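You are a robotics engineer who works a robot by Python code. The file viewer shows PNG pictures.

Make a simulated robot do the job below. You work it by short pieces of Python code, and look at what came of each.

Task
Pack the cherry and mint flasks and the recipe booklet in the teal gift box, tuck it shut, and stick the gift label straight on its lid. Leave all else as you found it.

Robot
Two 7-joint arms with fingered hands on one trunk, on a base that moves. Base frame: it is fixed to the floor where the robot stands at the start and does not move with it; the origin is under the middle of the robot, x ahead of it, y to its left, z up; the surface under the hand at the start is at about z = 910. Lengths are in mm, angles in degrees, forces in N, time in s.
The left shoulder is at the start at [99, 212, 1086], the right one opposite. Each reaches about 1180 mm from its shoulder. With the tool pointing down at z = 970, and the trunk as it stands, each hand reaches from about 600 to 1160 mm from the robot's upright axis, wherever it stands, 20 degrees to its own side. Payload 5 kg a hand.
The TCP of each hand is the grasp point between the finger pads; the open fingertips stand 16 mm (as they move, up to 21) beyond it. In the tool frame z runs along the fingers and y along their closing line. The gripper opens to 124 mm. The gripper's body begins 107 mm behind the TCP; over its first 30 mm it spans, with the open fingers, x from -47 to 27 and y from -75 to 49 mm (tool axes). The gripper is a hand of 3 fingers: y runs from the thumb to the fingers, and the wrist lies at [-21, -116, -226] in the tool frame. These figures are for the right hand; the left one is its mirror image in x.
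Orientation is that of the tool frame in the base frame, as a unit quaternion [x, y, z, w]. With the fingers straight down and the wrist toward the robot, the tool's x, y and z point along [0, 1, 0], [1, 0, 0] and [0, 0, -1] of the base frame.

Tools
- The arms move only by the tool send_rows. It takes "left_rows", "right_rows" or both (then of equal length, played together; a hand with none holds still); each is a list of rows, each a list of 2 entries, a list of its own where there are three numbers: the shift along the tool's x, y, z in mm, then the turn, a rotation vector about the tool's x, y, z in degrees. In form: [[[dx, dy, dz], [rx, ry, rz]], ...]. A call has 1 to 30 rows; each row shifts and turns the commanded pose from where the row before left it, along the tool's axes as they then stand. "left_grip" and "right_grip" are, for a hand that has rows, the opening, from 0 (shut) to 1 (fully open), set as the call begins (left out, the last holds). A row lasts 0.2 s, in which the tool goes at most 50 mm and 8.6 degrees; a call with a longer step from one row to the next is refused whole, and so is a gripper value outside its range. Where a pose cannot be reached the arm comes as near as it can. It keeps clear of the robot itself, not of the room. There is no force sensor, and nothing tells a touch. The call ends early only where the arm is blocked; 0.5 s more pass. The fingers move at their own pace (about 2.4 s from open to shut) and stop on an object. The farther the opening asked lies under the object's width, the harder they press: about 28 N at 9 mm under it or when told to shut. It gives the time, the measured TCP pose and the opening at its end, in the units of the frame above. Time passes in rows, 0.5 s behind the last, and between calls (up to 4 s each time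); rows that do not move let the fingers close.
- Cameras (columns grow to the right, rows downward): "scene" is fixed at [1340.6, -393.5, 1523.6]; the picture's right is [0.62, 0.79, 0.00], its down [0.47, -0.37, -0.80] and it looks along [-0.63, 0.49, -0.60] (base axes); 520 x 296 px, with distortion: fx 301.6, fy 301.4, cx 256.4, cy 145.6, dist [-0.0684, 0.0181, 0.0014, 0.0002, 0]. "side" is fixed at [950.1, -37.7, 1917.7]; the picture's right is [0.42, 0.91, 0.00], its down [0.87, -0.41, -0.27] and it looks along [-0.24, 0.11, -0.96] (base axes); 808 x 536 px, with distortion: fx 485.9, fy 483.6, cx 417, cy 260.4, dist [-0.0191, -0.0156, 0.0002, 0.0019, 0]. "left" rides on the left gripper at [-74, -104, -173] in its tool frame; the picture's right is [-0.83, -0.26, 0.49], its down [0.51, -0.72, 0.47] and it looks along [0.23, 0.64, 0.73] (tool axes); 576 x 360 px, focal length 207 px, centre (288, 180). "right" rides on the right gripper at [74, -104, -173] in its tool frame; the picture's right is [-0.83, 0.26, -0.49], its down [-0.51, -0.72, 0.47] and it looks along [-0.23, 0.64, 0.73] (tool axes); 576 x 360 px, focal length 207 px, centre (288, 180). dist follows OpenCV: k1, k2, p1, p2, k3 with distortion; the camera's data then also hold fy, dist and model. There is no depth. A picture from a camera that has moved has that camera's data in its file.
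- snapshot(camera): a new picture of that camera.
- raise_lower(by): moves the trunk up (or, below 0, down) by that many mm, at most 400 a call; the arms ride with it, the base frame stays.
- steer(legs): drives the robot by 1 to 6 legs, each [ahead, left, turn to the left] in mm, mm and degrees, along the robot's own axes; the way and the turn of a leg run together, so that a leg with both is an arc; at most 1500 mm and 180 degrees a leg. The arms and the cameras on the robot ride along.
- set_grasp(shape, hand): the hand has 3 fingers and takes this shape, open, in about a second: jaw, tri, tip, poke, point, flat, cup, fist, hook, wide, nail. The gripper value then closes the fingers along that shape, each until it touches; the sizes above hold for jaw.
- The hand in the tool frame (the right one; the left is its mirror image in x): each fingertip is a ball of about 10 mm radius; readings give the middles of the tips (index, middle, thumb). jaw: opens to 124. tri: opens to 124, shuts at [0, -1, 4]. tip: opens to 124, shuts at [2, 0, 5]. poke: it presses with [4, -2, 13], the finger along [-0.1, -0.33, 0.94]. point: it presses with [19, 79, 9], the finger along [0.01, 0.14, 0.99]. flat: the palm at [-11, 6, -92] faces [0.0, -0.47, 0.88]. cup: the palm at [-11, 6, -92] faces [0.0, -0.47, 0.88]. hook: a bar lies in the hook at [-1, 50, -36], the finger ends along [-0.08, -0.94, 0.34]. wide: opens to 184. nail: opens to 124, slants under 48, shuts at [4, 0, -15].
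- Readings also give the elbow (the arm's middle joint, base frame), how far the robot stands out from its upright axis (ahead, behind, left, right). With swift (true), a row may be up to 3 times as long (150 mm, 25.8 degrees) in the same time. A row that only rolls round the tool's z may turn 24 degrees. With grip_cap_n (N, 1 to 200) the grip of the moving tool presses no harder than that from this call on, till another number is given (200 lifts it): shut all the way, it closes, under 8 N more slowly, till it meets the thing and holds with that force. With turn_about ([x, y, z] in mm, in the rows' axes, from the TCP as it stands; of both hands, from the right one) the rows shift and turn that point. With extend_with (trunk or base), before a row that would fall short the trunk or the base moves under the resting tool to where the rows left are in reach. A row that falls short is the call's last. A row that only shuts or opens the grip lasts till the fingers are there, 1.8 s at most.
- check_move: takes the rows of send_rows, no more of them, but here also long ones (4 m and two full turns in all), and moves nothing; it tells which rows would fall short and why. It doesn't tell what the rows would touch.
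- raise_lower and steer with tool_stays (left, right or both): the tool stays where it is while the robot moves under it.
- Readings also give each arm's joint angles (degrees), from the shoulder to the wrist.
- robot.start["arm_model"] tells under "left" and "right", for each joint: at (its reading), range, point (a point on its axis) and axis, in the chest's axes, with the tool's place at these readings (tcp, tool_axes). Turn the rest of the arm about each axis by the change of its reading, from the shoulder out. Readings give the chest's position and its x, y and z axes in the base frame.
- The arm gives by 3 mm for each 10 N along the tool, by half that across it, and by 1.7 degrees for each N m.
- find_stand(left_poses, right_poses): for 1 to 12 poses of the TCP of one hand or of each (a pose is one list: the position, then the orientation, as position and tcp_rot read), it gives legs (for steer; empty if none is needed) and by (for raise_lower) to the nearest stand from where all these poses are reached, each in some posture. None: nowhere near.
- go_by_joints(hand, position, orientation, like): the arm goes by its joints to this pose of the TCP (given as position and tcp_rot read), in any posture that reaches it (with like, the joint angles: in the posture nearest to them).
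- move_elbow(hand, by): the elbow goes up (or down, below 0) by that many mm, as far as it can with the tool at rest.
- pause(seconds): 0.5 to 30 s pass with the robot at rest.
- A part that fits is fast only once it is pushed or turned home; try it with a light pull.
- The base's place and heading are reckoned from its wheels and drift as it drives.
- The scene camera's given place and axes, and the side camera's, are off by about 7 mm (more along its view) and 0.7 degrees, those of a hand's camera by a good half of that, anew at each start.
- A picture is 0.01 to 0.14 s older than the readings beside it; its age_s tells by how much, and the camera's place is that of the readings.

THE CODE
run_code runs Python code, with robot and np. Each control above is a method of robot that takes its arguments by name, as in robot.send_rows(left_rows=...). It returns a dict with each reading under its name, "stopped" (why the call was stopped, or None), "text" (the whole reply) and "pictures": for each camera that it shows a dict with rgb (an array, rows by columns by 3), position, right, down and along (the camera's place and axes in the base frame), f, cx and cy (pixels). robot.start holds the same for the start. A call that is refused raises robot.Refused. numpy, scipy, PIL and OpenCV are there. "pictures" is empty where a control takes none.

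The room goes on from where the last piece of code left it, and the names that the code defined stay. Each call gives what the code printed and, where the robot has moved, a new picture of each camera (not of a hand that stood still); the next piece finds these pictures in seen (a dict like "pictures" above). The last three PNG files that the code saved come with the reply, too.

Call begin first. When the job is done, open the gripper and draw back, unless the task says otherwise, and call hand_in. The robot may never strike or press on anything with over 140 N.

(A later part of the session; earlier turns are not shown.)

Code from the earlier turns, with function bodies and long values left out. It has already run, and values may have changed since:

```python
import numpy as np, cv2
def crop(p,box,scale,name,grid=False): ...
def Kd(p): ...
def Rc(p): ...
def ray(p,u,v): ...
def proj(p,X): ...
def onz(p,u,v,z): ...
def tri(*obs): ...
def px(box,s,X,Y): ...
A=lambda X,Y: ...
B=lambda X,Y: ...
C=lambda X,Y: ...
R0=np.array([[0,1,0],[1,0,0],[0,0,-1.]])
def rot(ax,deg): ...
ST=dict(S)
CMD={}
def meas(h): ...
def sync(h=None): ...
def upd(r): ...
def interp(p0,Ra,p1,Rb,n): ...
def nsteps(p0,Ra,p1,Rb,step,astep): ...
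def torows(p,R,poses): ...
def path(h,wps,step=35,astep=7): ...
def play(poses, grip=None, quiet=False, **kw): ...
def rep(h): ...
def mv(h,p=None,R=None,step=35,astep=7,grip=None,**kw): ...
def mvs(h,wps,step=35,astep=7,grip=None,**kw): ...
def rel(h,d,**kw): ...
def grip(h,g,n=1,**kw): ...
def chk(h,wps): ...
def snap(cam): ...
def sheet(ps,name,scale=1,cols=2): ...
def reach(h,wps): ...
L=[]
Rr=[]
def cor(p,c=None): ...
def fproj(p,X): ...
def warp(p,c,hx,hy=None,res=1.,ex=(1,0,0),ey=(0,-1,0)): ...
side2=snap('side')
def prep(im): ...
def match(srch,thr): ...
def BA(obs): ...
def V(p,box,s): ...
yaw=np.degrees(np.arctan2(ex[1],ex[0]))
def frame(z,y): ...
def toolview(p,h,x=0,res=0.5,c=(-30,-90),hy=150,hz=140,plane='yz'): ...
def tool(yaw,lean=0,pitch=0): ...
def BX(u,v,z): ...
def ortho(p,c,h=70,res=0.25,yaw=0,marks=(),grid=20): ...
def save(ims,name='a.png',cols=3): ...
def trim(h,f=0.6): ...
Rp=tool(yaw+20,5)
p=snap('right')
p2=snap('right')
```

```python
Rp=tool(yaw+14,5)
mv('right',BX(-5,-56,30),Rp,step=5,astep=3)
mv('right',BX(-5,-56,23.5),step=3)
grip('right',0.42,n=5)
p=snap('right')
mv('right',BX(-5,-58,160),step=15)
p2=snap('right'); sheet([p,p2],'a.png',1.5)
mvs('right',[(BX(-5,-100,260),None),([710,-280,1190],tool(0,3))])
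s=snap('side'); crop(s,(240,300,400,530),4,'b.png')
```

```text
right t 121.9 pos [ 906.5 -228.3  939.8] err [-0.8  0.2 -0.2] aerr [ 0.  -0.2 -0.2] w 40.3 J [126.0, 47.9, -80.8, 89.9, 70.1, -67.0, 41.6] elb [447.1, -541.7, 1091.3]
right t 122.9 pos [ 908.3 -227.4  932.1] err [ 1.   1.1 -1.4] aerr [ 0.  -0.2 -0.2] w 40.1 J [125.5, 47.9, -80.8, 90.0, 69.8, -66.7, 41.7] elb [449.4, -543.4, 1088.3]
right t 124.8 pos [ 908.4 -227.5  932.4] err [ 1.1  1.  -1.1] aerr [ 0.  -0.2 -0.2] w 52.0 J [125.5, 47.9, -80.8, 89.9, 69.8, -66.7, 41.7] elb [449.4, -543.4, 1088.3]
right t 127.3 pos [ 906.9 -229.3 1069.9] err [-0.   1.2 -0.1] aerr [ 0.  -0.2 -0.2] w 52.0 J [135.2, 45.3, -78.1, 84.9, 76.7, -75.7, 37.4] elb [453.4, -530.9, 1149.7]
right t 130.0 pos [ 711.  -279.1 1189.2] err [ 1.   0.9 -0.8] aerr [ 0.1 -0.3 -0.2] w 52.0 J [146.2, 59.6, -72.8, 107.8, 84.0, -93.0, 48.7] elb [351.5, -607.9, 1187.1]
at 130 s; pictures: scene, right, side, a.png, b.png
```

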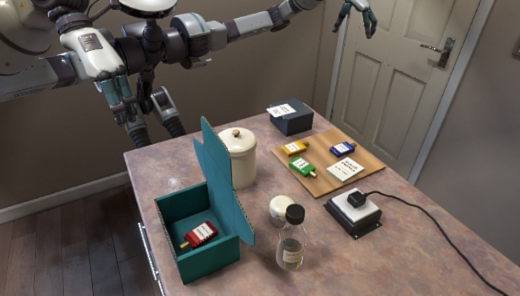

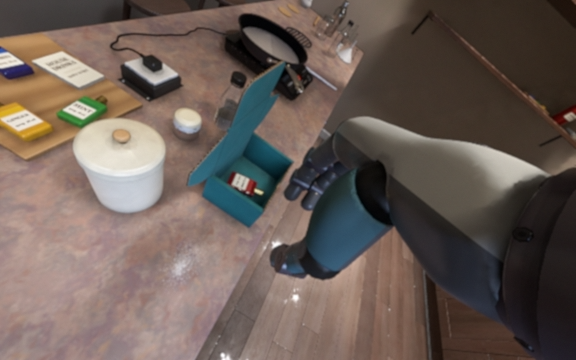

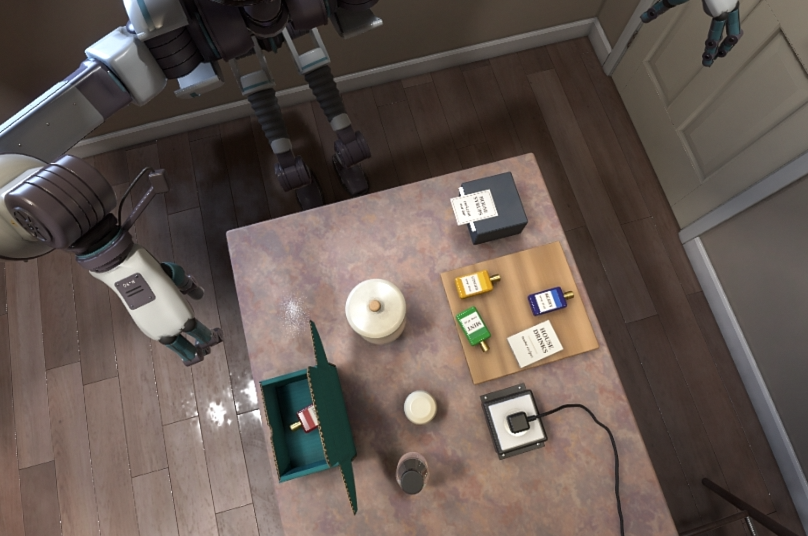

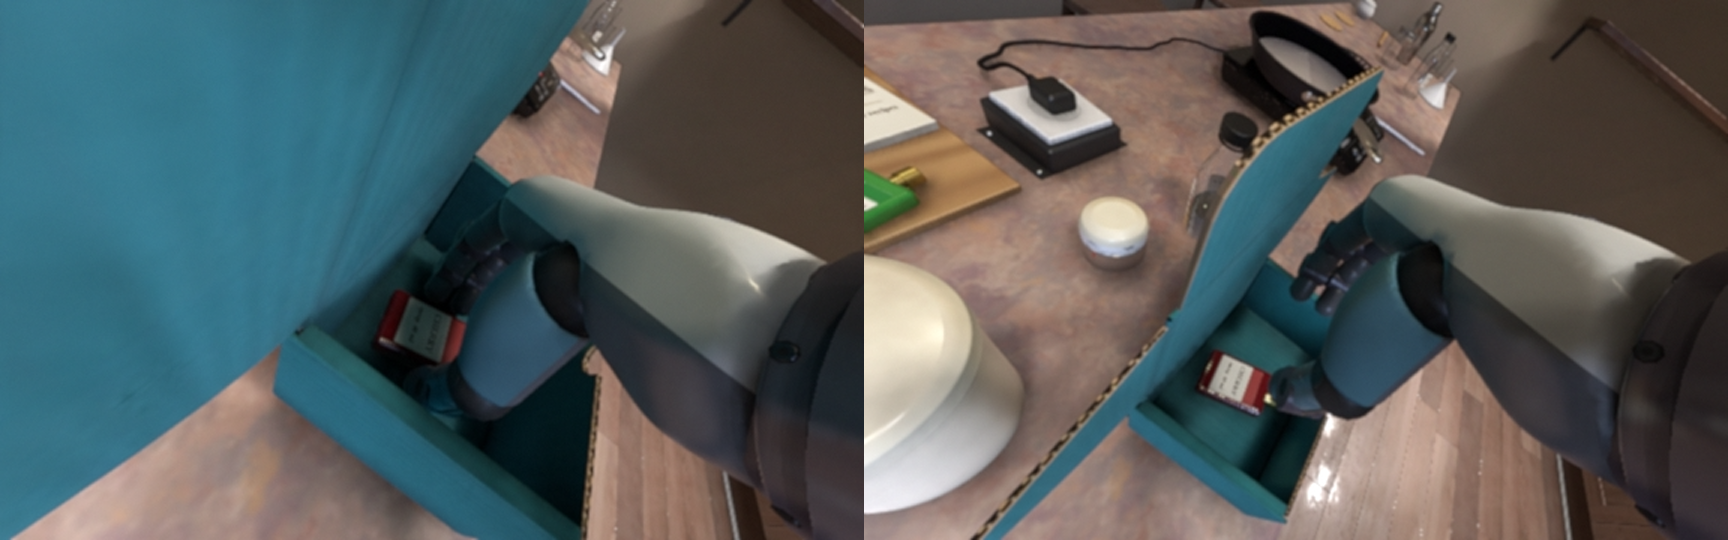

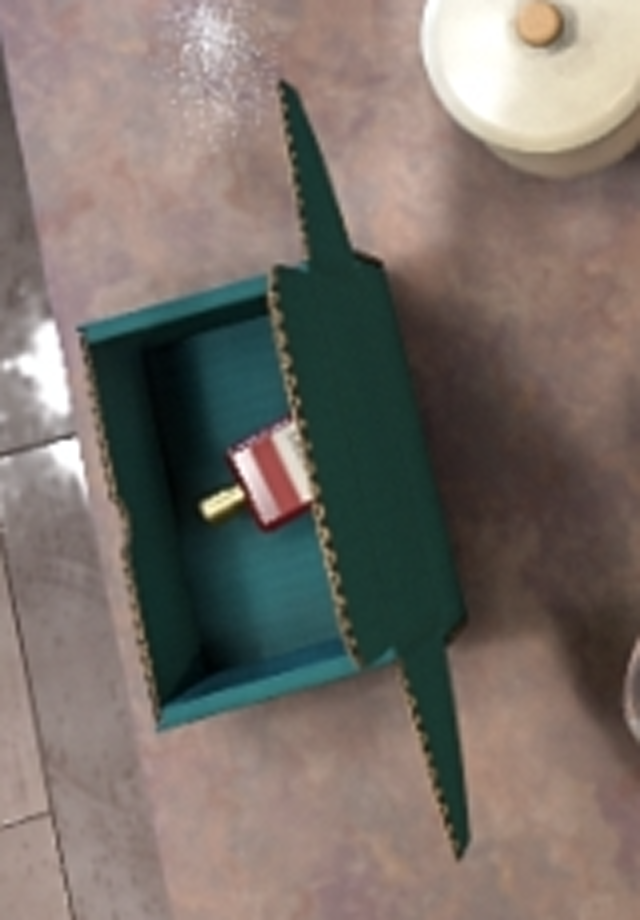

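```python
c=np.array([878,128,939.])
save([ortho(q,c,yaw=2) for q in (side2,L[2],Rr[2])])
wps=[([700,-80,1200],tool(-10)),([790,100,1180],tool(-40)),([878,128,1120],tool(-88)),([878,128,1000],tool(-88))]
if reach('right',wps): mvs('right',wps,grip=0.5); trim('right')
```

```text
right t 135.4 pos [ 878.8  129.  1001.7] err [0.8 1.  1.7] aerr [-0.2 -0.  -0.2] w 60.9 J [145.4, -14.5, -115.8, 38.1, 98.2, -113.1, 130.5] elb [532.5, -62.0, 1223.7]
at 135 s; pictures: scene, right, side, a.png
```

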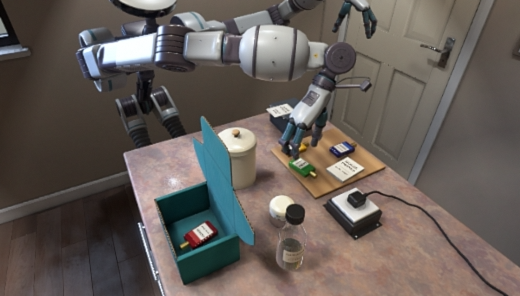

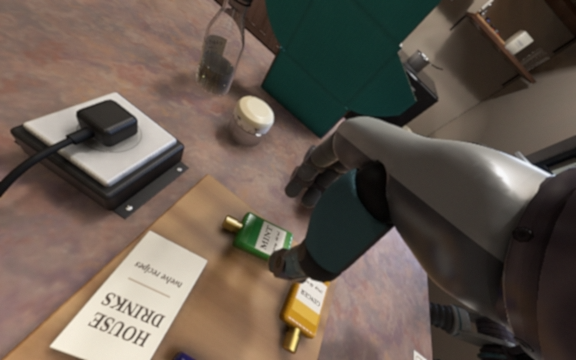

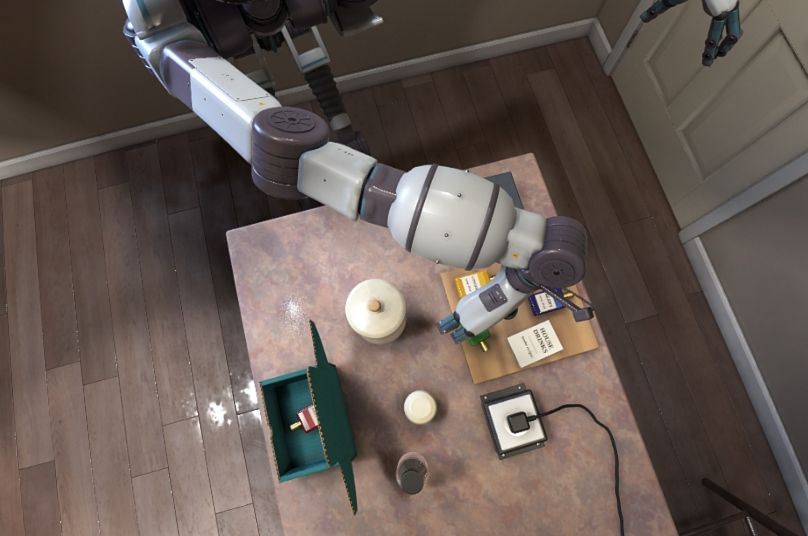

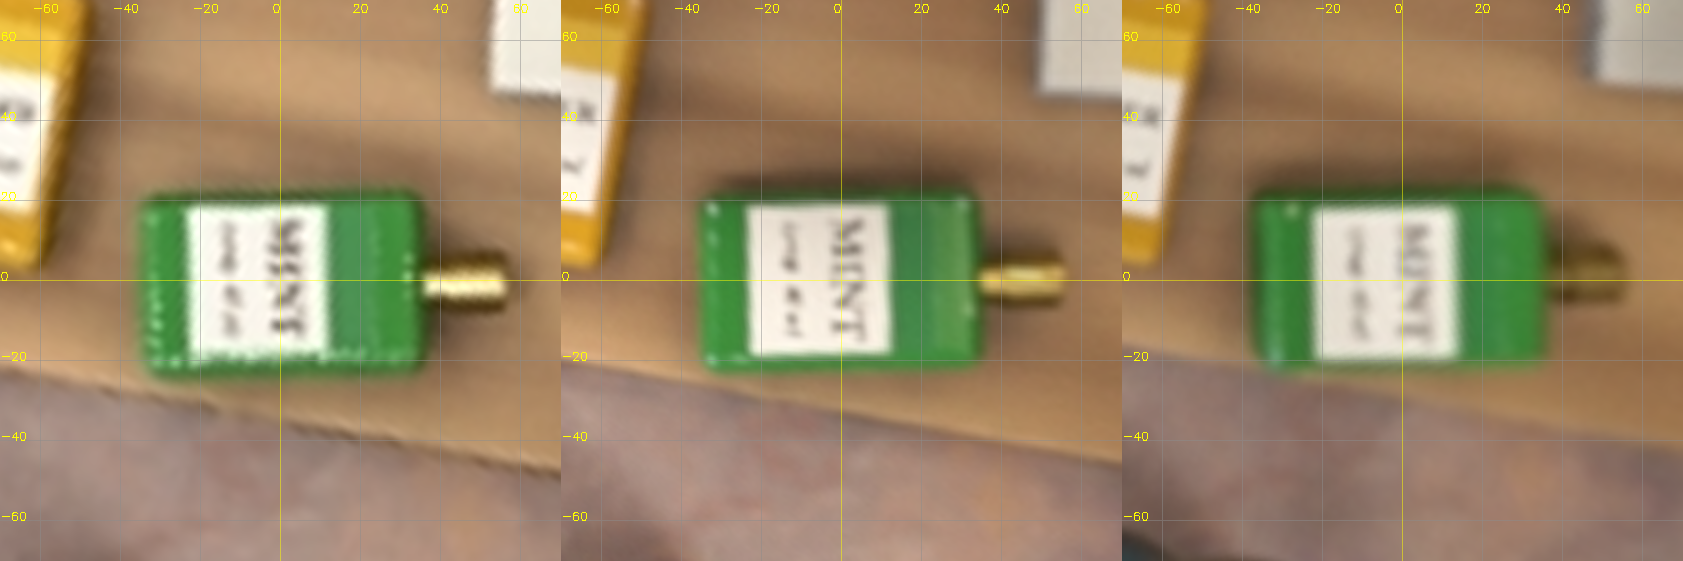

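```python
Rm=tool(-87.5,5)
mv('right',[880,128,962],Rm,step=15)
mv('right',[880,128,938.5],step=6)
grip('right',0.25,n=5,grip_cap_n=14); print(ST['right_fingertips'])
rel('right',[0,0,40],step=8); print(ST['right_fingertips'])
p=snap('right'); crop(p,(180,100,400,330),4,'a.png')
crop(snap('scene'),(260,110,350,190),10,'b.png')
```

```text
right t 137.0 pos [879.  126.1 962.5] err [-1.  -1.9  0.5] aerr [ 0.1  0.1 -0.4] w 60.9 J [139.6, -9.3, -104.4, 47.5, 83.9, -113.4, 139.0] elb [552.2, -99.0, 1193.3]
right t 138.2 pos [880.2 127.5 939.2] err [ 0.2 -0.5  0.7] aerr [ 0.   0.1 -0.3] w 60.9 J [137.6, -8.8, -103.2, 48.7, 81.8, -113.2, 140.3] elb [556.6, -103.9, 1176.8]
right t 140.1 pos [880.5 125.7 937.9] err [ 0.5 -2.3 -0.6] aerr [-0.1  0.2 -0.3] w 42.2 J [137.7, -8.8, -103.3, 48.7, 81.7, -113.3, 140.2] elb [556.6, -103.9, 1176.8]
[[9.0, 29.3, 5.4], [-16.4, 32.0, 4.2], [-0.2, -30.9, 3.0]]
right t 141.5 pos [879.7 127.7 976.9] err [-0.3 -0.3 -1.6] aerr [ 0.   0.2 -0.3] w 41.9 J [139.7, -9.3, -101.5, 47.1, 81.6, -115.4, 138.1] elb [550.0, -99.5, 1194.8]
[[9.0, 29.3, 5.4], [-16.0, 29.8, 4.7], [-0.1, -31.7, 2.9]]
at 141 s; pictures: scene, right, side, a.png, b.png
```

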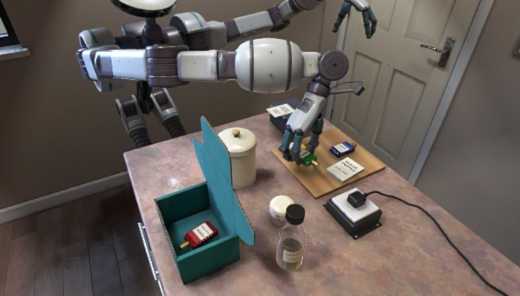

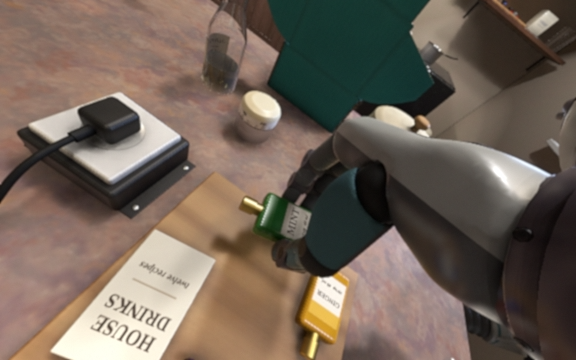

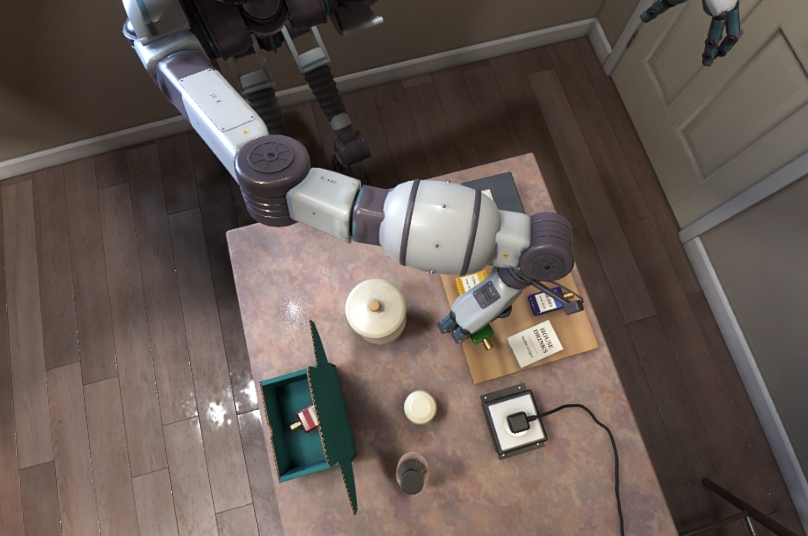

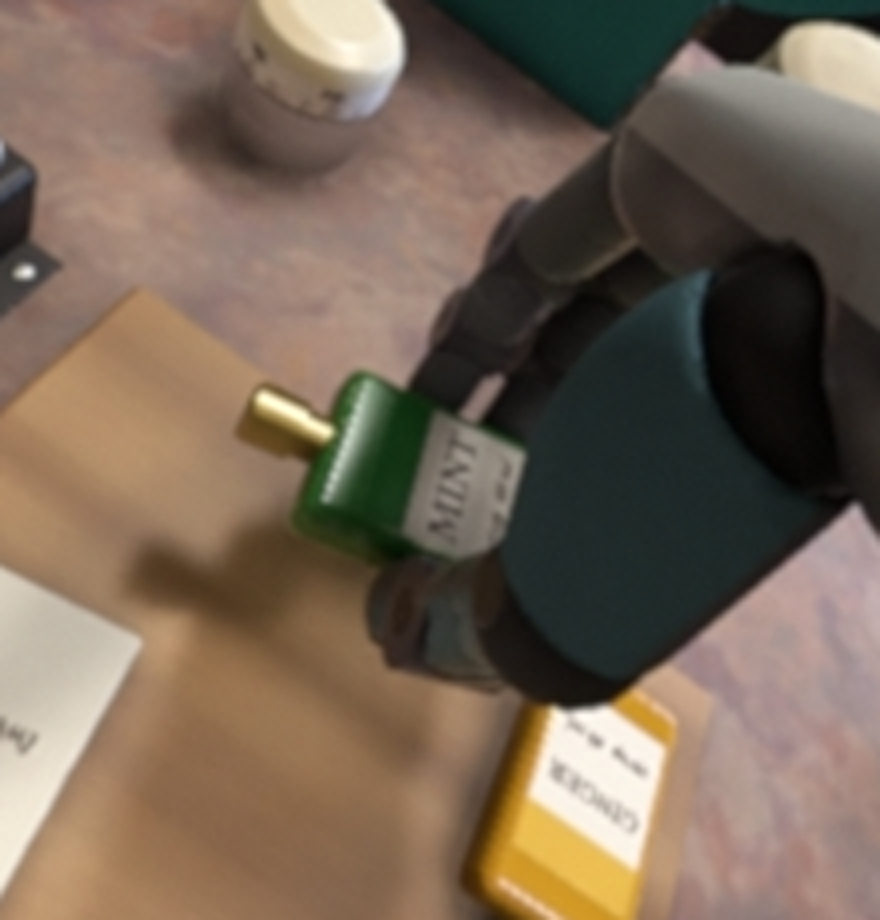

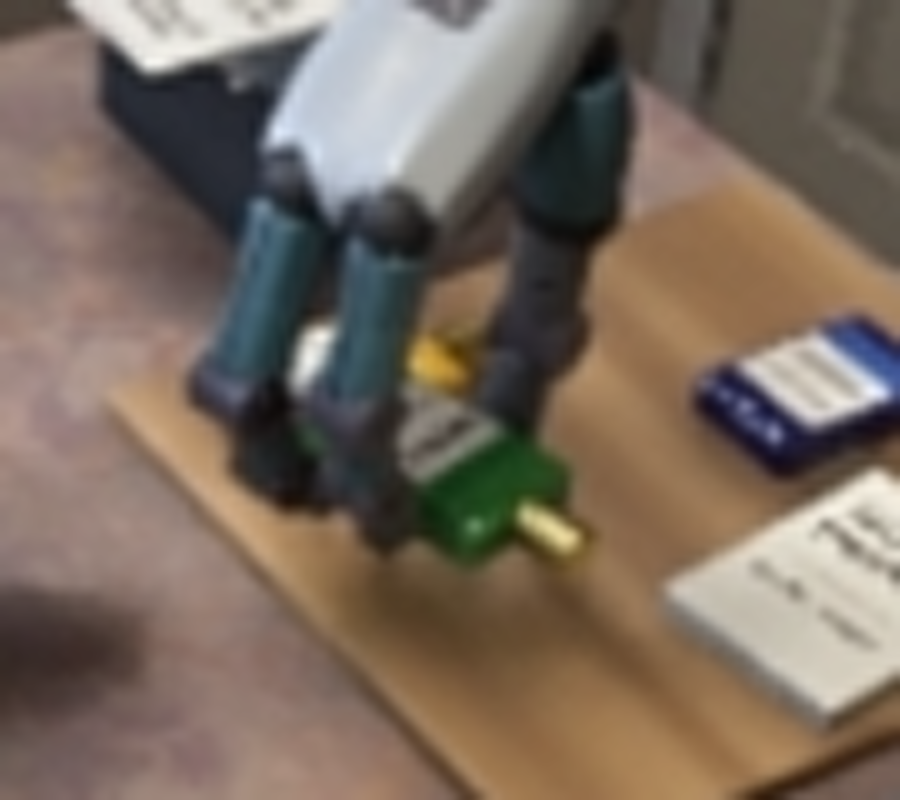

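```python
Rp=tool(yaw+13,5)
mvs('right',[([870,128,1100],tool(-80,5)),([780,110,1170],tool(-35,3)),([690,-100,1180],R0),([710,-280,1170],tool(3,3)),(BX(-4,-95,250),Rp),(BX(-3.5,-65,150),Rp)],step=30)
trim('right')
mv('right',BX(-3.5,-63,90),step=15); trim('right',0.4)
p=snap('right')
mv('right',BX(-3.5,-63,52),step=10)
p2=snap('right'); sheet([p,p2],'a.png',1.5)
crop(snap('scene'),(140,170,260,290),8,'b.png')
```

```text
right t 150.8 pos [ 907.7 -239.5 1059.5] err [ 0.4 -1.9 -0.5] aerr [ 0.2  0.  -0.5] w 41.6 J [138.4, 46.7, -84.8, 85.5, 79.0, -72.2, 39.1] elb [441.0, -536.9, 1168.5]
right t 154.3 pos [ 906.4 -236.2 1001.9] err [-1.2 -0.6  1.9] aerr [ 0.3 -0.2 -0.6] w 40.0 J [137.8, 47.8, -88.5, 88.2, 77.6, -67.8, 41.7] elb [442.4, -541.5, 1142.6]
right t 156.0 pos [ 906.3 -234.   961. ] err [-1.3  1.6 -1. ] aerr [ 0.2  0.  -0.5] w 39.6 J [134.1, 48.5, -89.0, 89.7, 74.7, -65.2, 43.4] elb [440.9, -545.0, 1128.7]
at 156 s; pictures: scene, right, side, a.png, b.png
```

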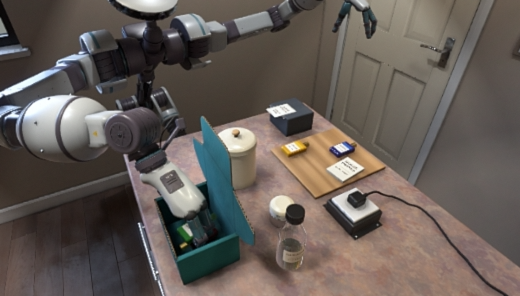

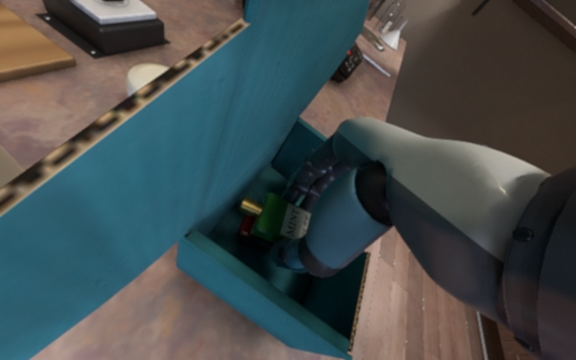

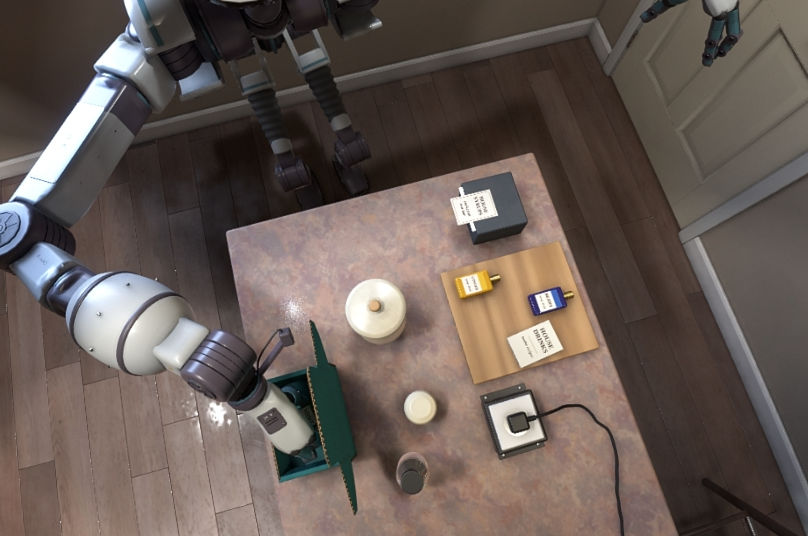

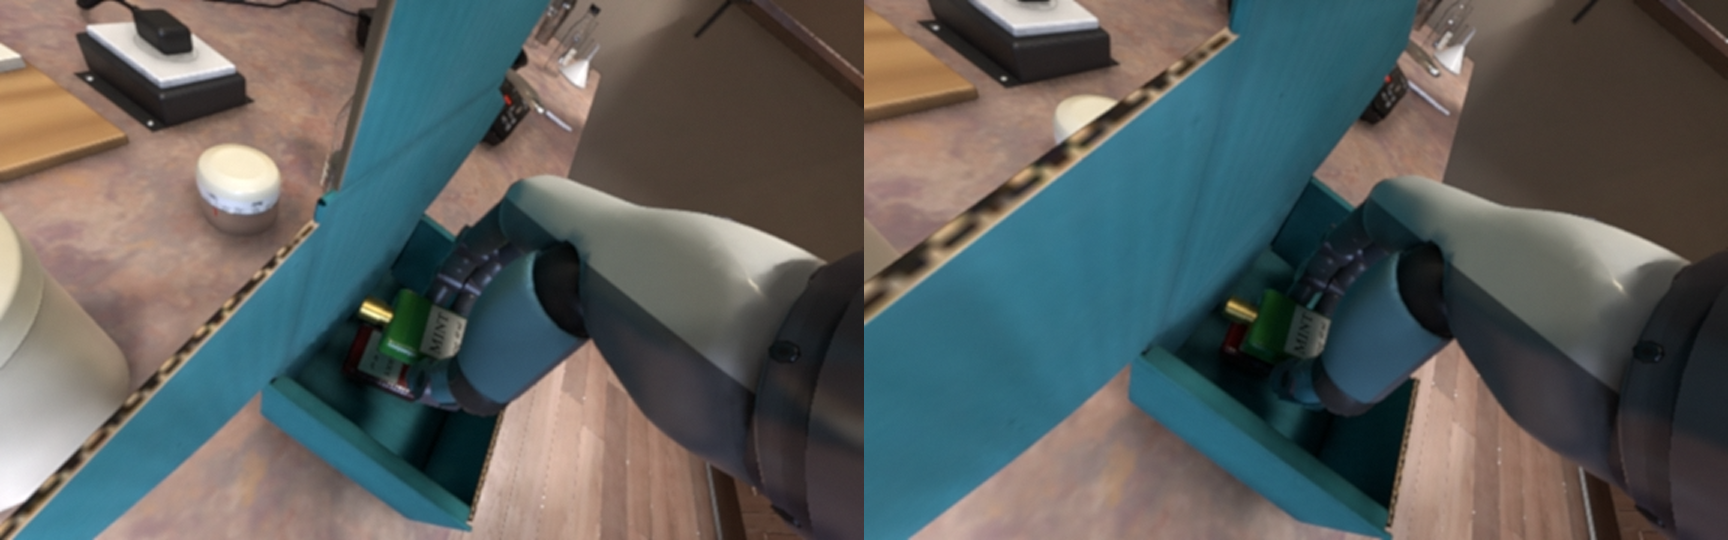

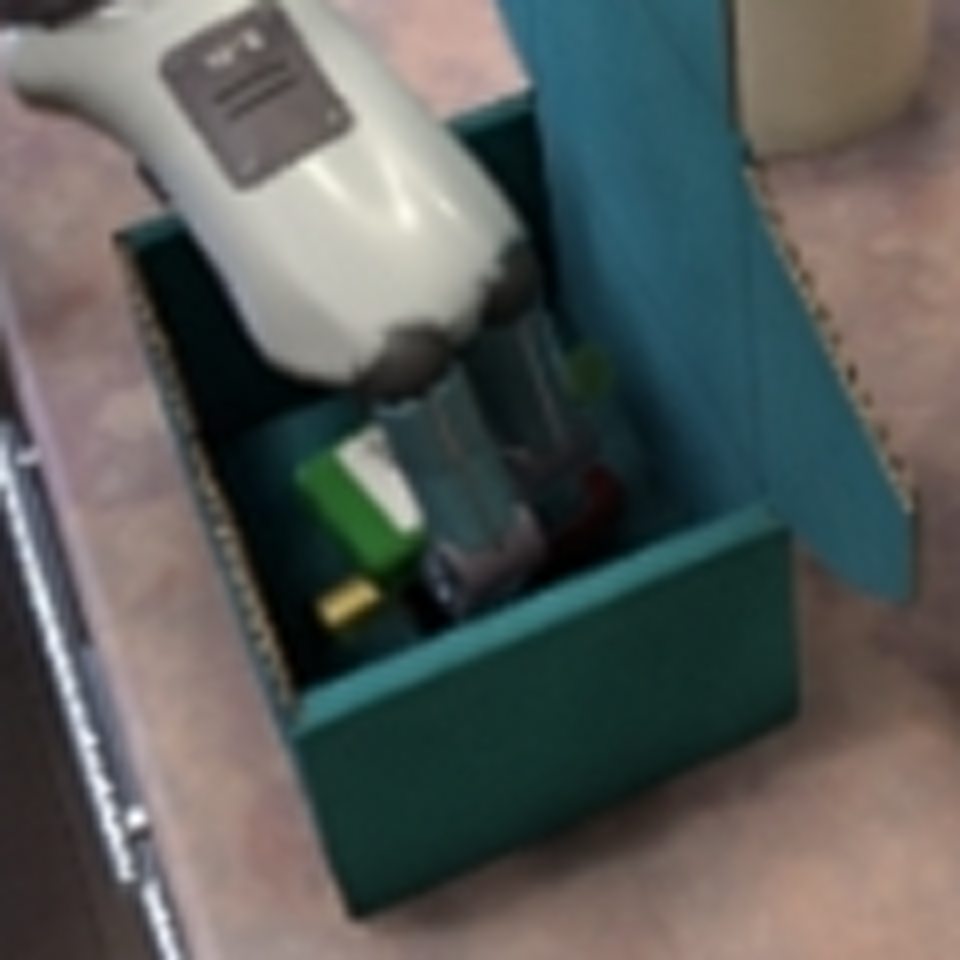

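```python
mv('right',BX(-3.5,-62,42),step=4)
mv('right',BX(-3.5,-62,38.5),step=2)
grip('right',0.44,n=5)
p=snap('right')
mv('right',BX(-3.5,-64,160),step=15)
p2=snap('right'); sheet([p,p2],'a.png',1.5)
mvs('right',[(BX(-5,-100,260),None),([710,-280,1190],tool(0,3))])
s=snap('side'); 
c=np.array([962.8,224.6,931.5])
save([ortho(q,c,yaw=-1) for q in (s,side2,Rr[2])],'c.png')
crop(snap('scene'),(140,170,260,290),8,'b.png')
```

```text
right t 157.2 pos [ 906.9 -233.3  951. ] err [-0.9  1.3 -1. ] aerr [ 0.2  0.  -0.5] w 39.4 J [134.9, 48.4, -91.4, 89.6, 75.1, -63.5, 43.9] elb [440.3, -542.4, 1134.1]
right t 157.9 pos [ 908.5 -233.8  948.2] err [ 0.7  0.8 -0.3] aerr [ 0.1  0.1 -0.5] w 39.4 J [134.7, 48.4, -91.4, 89.7, 74.9, -63.3, 44.0] elb [443.9, -542.2, 1130.1]
right t 160.1 pos [ 908.3 -233.7  948.5] err [0.5 0.9 0. ] aerr [ 0.2  0.  -0.5] w 52.2 J [134.7, 48.4, -91.4, 89.7, 74.9, -63.3, 44.0] elb [443.9, -542.2, 1130.1]
right t 162.4 pos [ 909.4 -235.1 1071.4] err [1.9 1.5 1.4] aerr [ 0.2  0.  -0.4] w 52.3 J [142.4, 45.9, -88.1, 84.6, 81.4, -71.6, 39.2] elb [448.7, -528.9, 1179.6]
right t 164.9 pos [ 711.3 -279.  1188.8] err [ 1.3  1.  -1.2] aerr [ 0.4 -0.2 -0. ] w 52.3 J [150.5, 60.1, -77.6, 107.4, 85.9, -90.9, 48.6] elb [343.7, -608.1, 1198.9]
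at 165 s; pictures: scene, right, side, a.png, c.png, b.png
```

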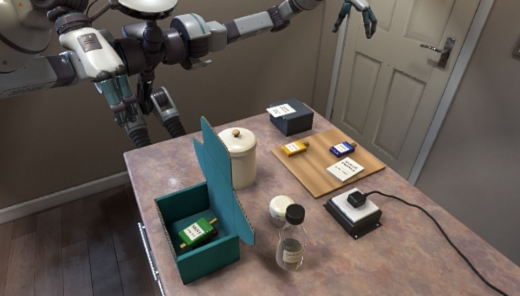

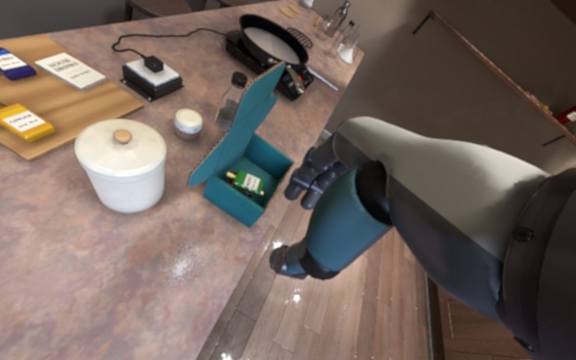

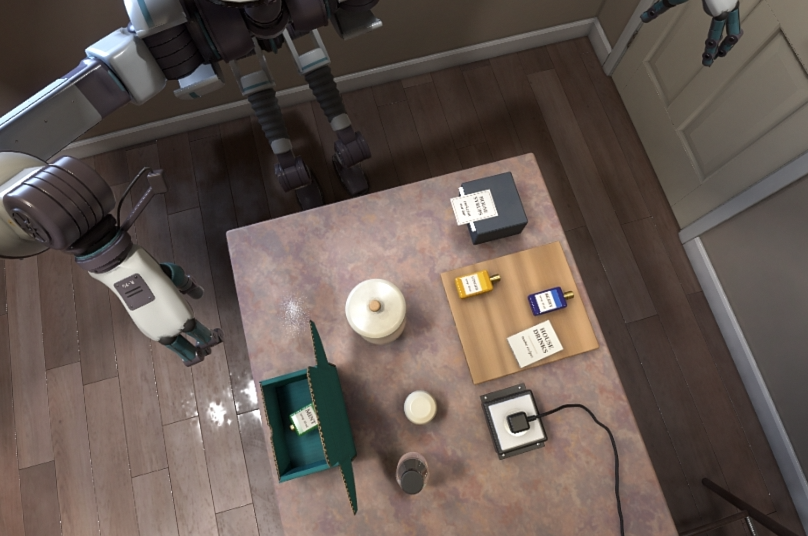

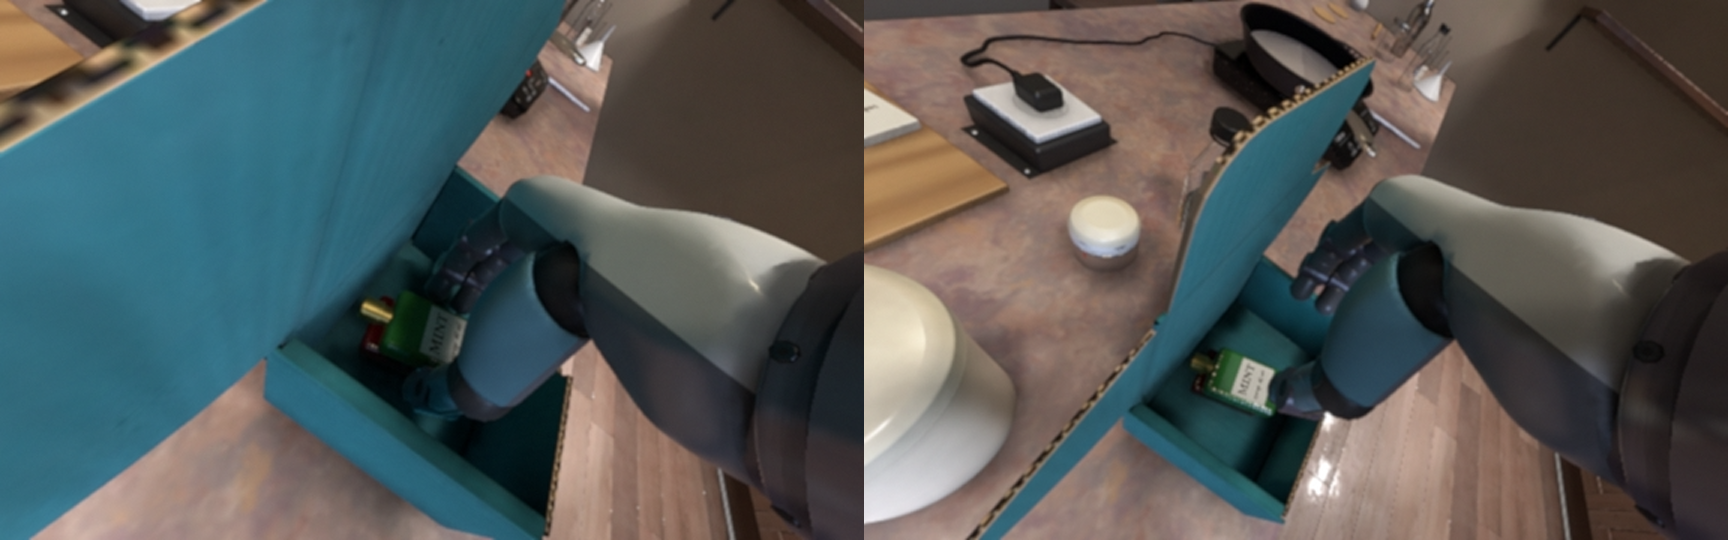

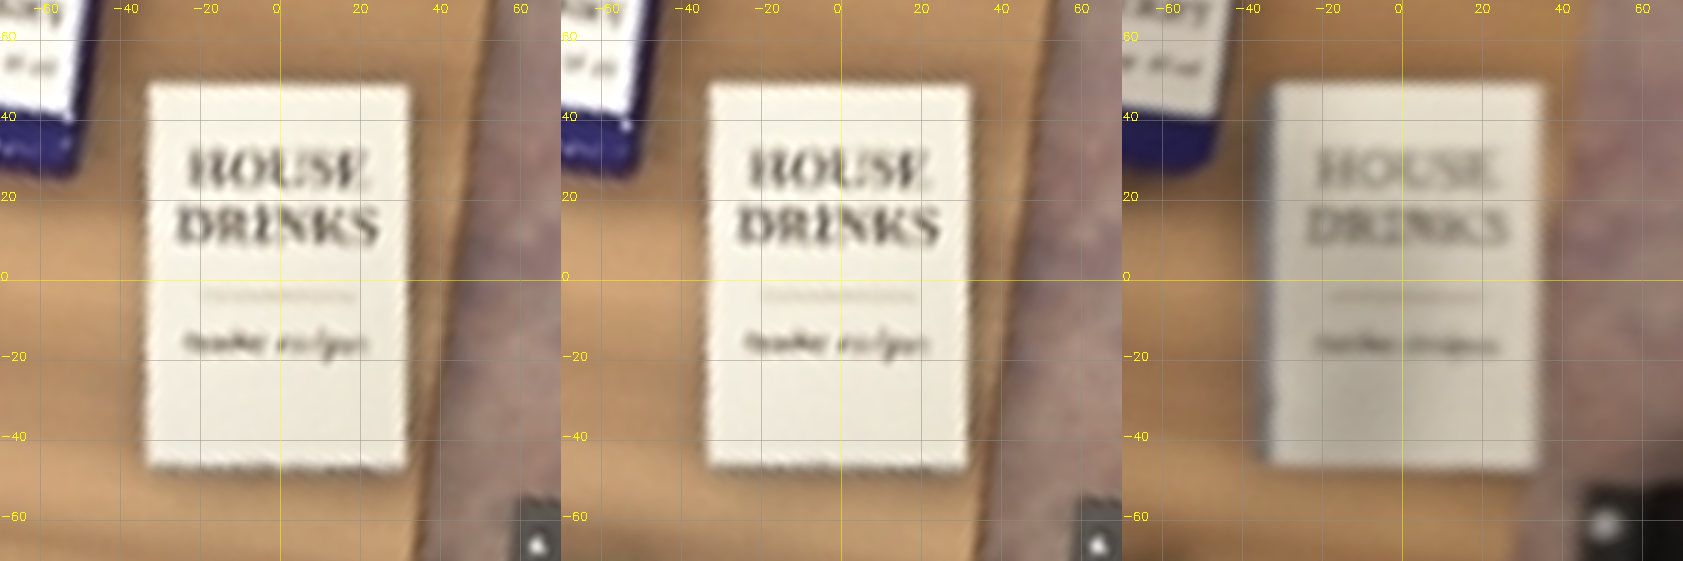

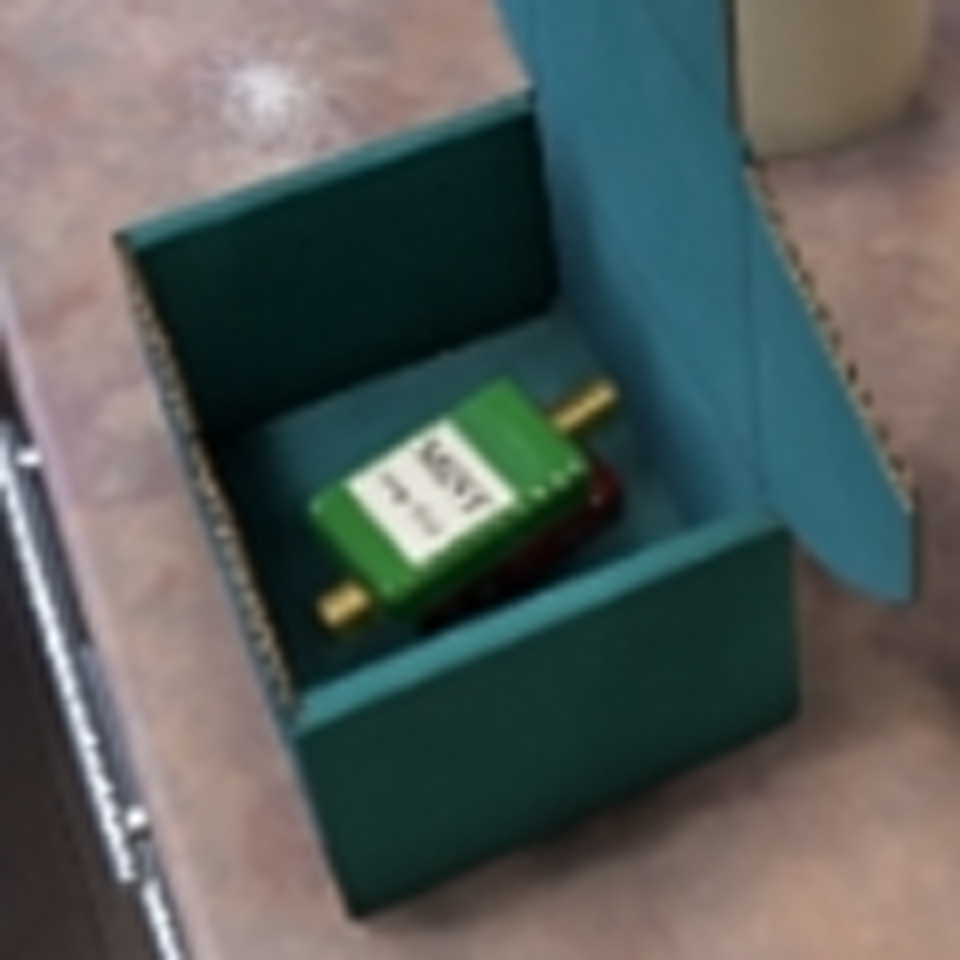

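```python
c=np.array([1010,226,945.])
save([ortho(q,c,h=110,res=0.4,yaw=0) for q in (s,L[2],Rr[2])],'c.png')
```

```text
at 165 s; pictures: c.png
```

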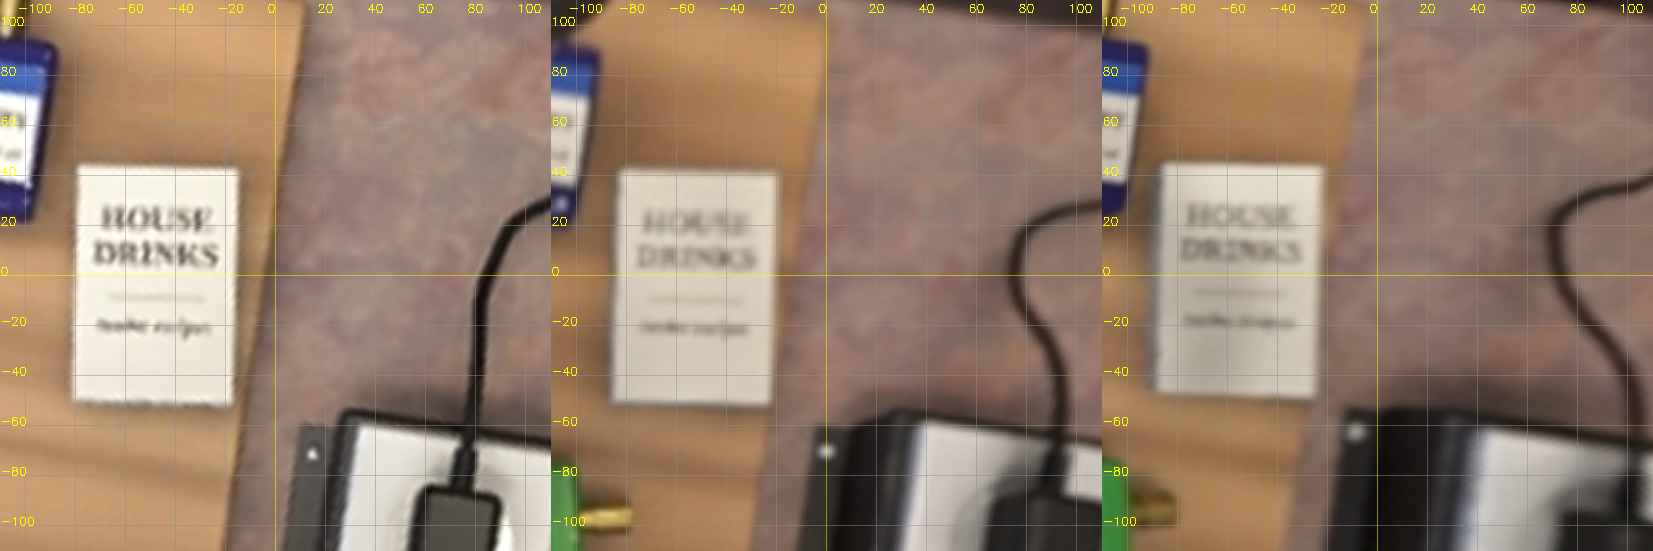

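```python
Rk=tool(-1)
wps=[([700,-80,1200],R0),([800,150,1180],Rk),([963,227,1080],Rk),([963,227,975],Rk)]
if reach('right',wps):
    mvs('right',wps,grip=0.65); trim('right')
    mv('right',[963,227,945],step=8); trim('right',0.4)
    mv('right',[963,227,936.5],step=3); print(ST['right_fingertips'])
p=snap('right'); crop(p,(180,100,400,330),4,'a.png')
crop(snap('scene'),(300,120,390,200),10,'b.png')
```

```text
right t 170.0 pos [964.5 228.5 978.1] err [1.5 1.5 3.1] aerr [-0.  -0.2 -0.5] w 81.8 J [137.3, -5.6, -93.8, 49.2, 69.8, -73.3, 60.0] elb [563.5, -128.9, 1165.7]
right t 171.5 pos [964.1 227.1 944. ] err [ 1.1  0.1 -1. ] aerr [-0.  -0.2 -0.5] w 81.8 J [135.2, -4.9, -94.2, 50.9, 67.9, -72.2, 61.7] elb [569.1, -133.1, 1152.1]
right t 172.3 pos [962.  226.7 937.9] err [-1.  -0.3  1.4] aerr [ 0.1 -0.1 -0.5] w 81.8 J [134.7, -4.8, -94.3, 51.1, 67.5, -72.0, 62.0] elb [571.1, -135.5, 1143.2]
[[8.2, 50.2, 5.6], [-16.2, 50.6, 5.4], [0.6, -51.1, 4.3]]
at 172 s; pictures: scene, right, side, a.png, b.png
```

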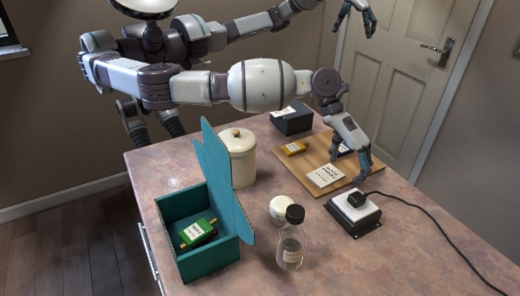

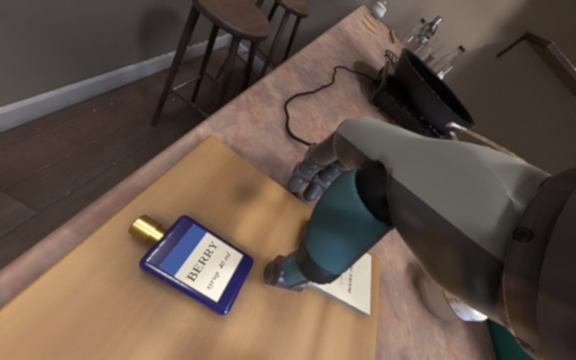

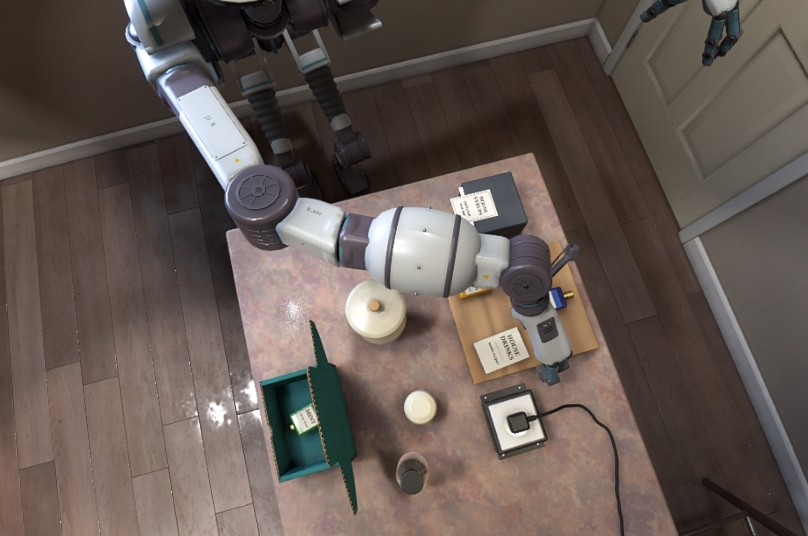

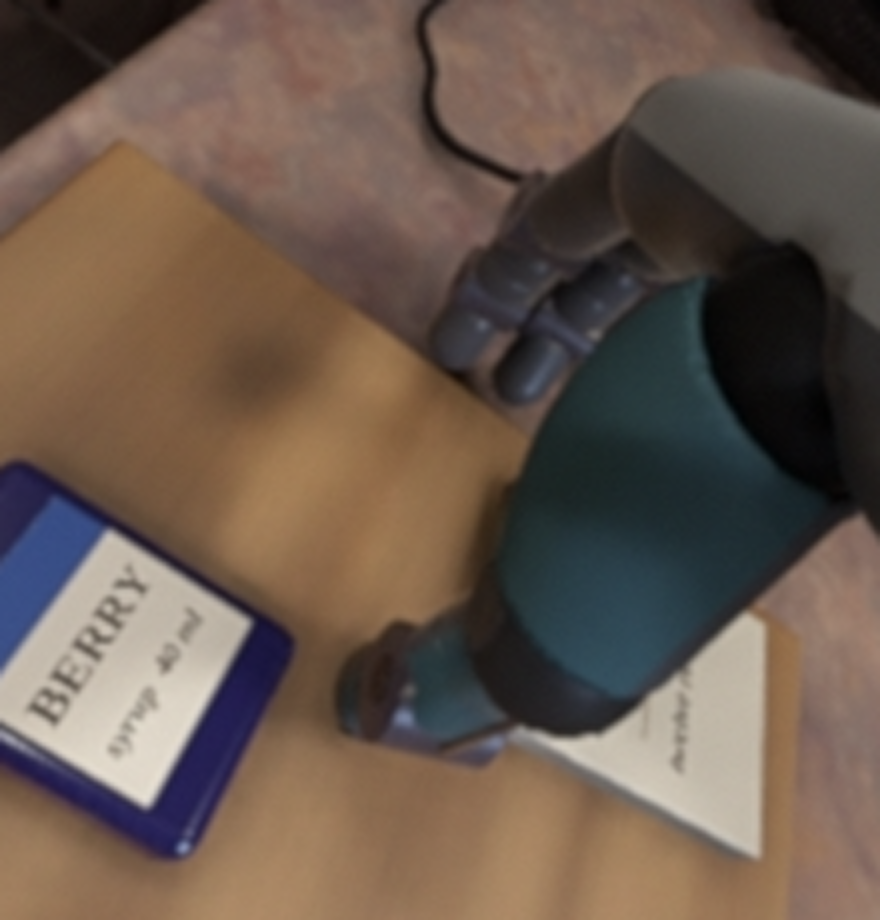

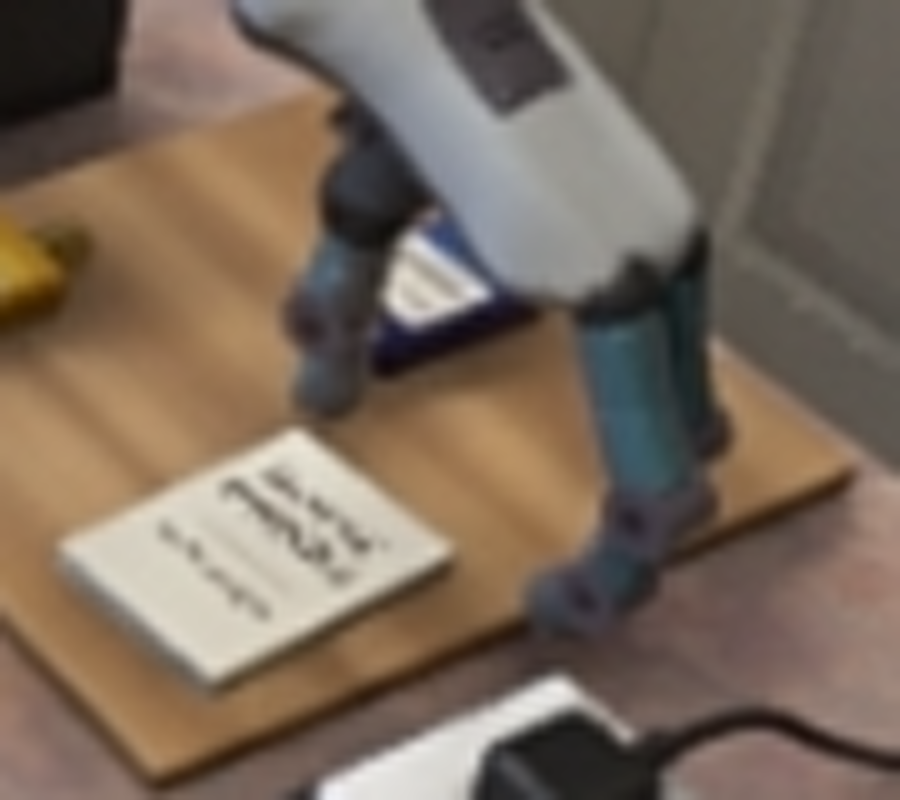

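```python
mv('right',[950,260,1060],step=20)
s=snap('side'); p=snap('right'); sc_=snap('scene')
c=np.array([900,200,931.5])
save([ortho(q,c,h=160,res=0.55,yaw=0) for q in (s,p,side2)],'c.png')
```

```text
right t 174.2 pos [ 951.8  261.5 1058.3] err [ 1.8  1.5 -1.7] aerr [ 0.1 -0.1 -0.5] w 82.5 J [141.8, -11.2, -89.7, 40.9, 71.8, -77.8, 55.3] elb [546.9, -85.2, 1204.9]
at 174 s; pictures: scene, right, side, c.png
```

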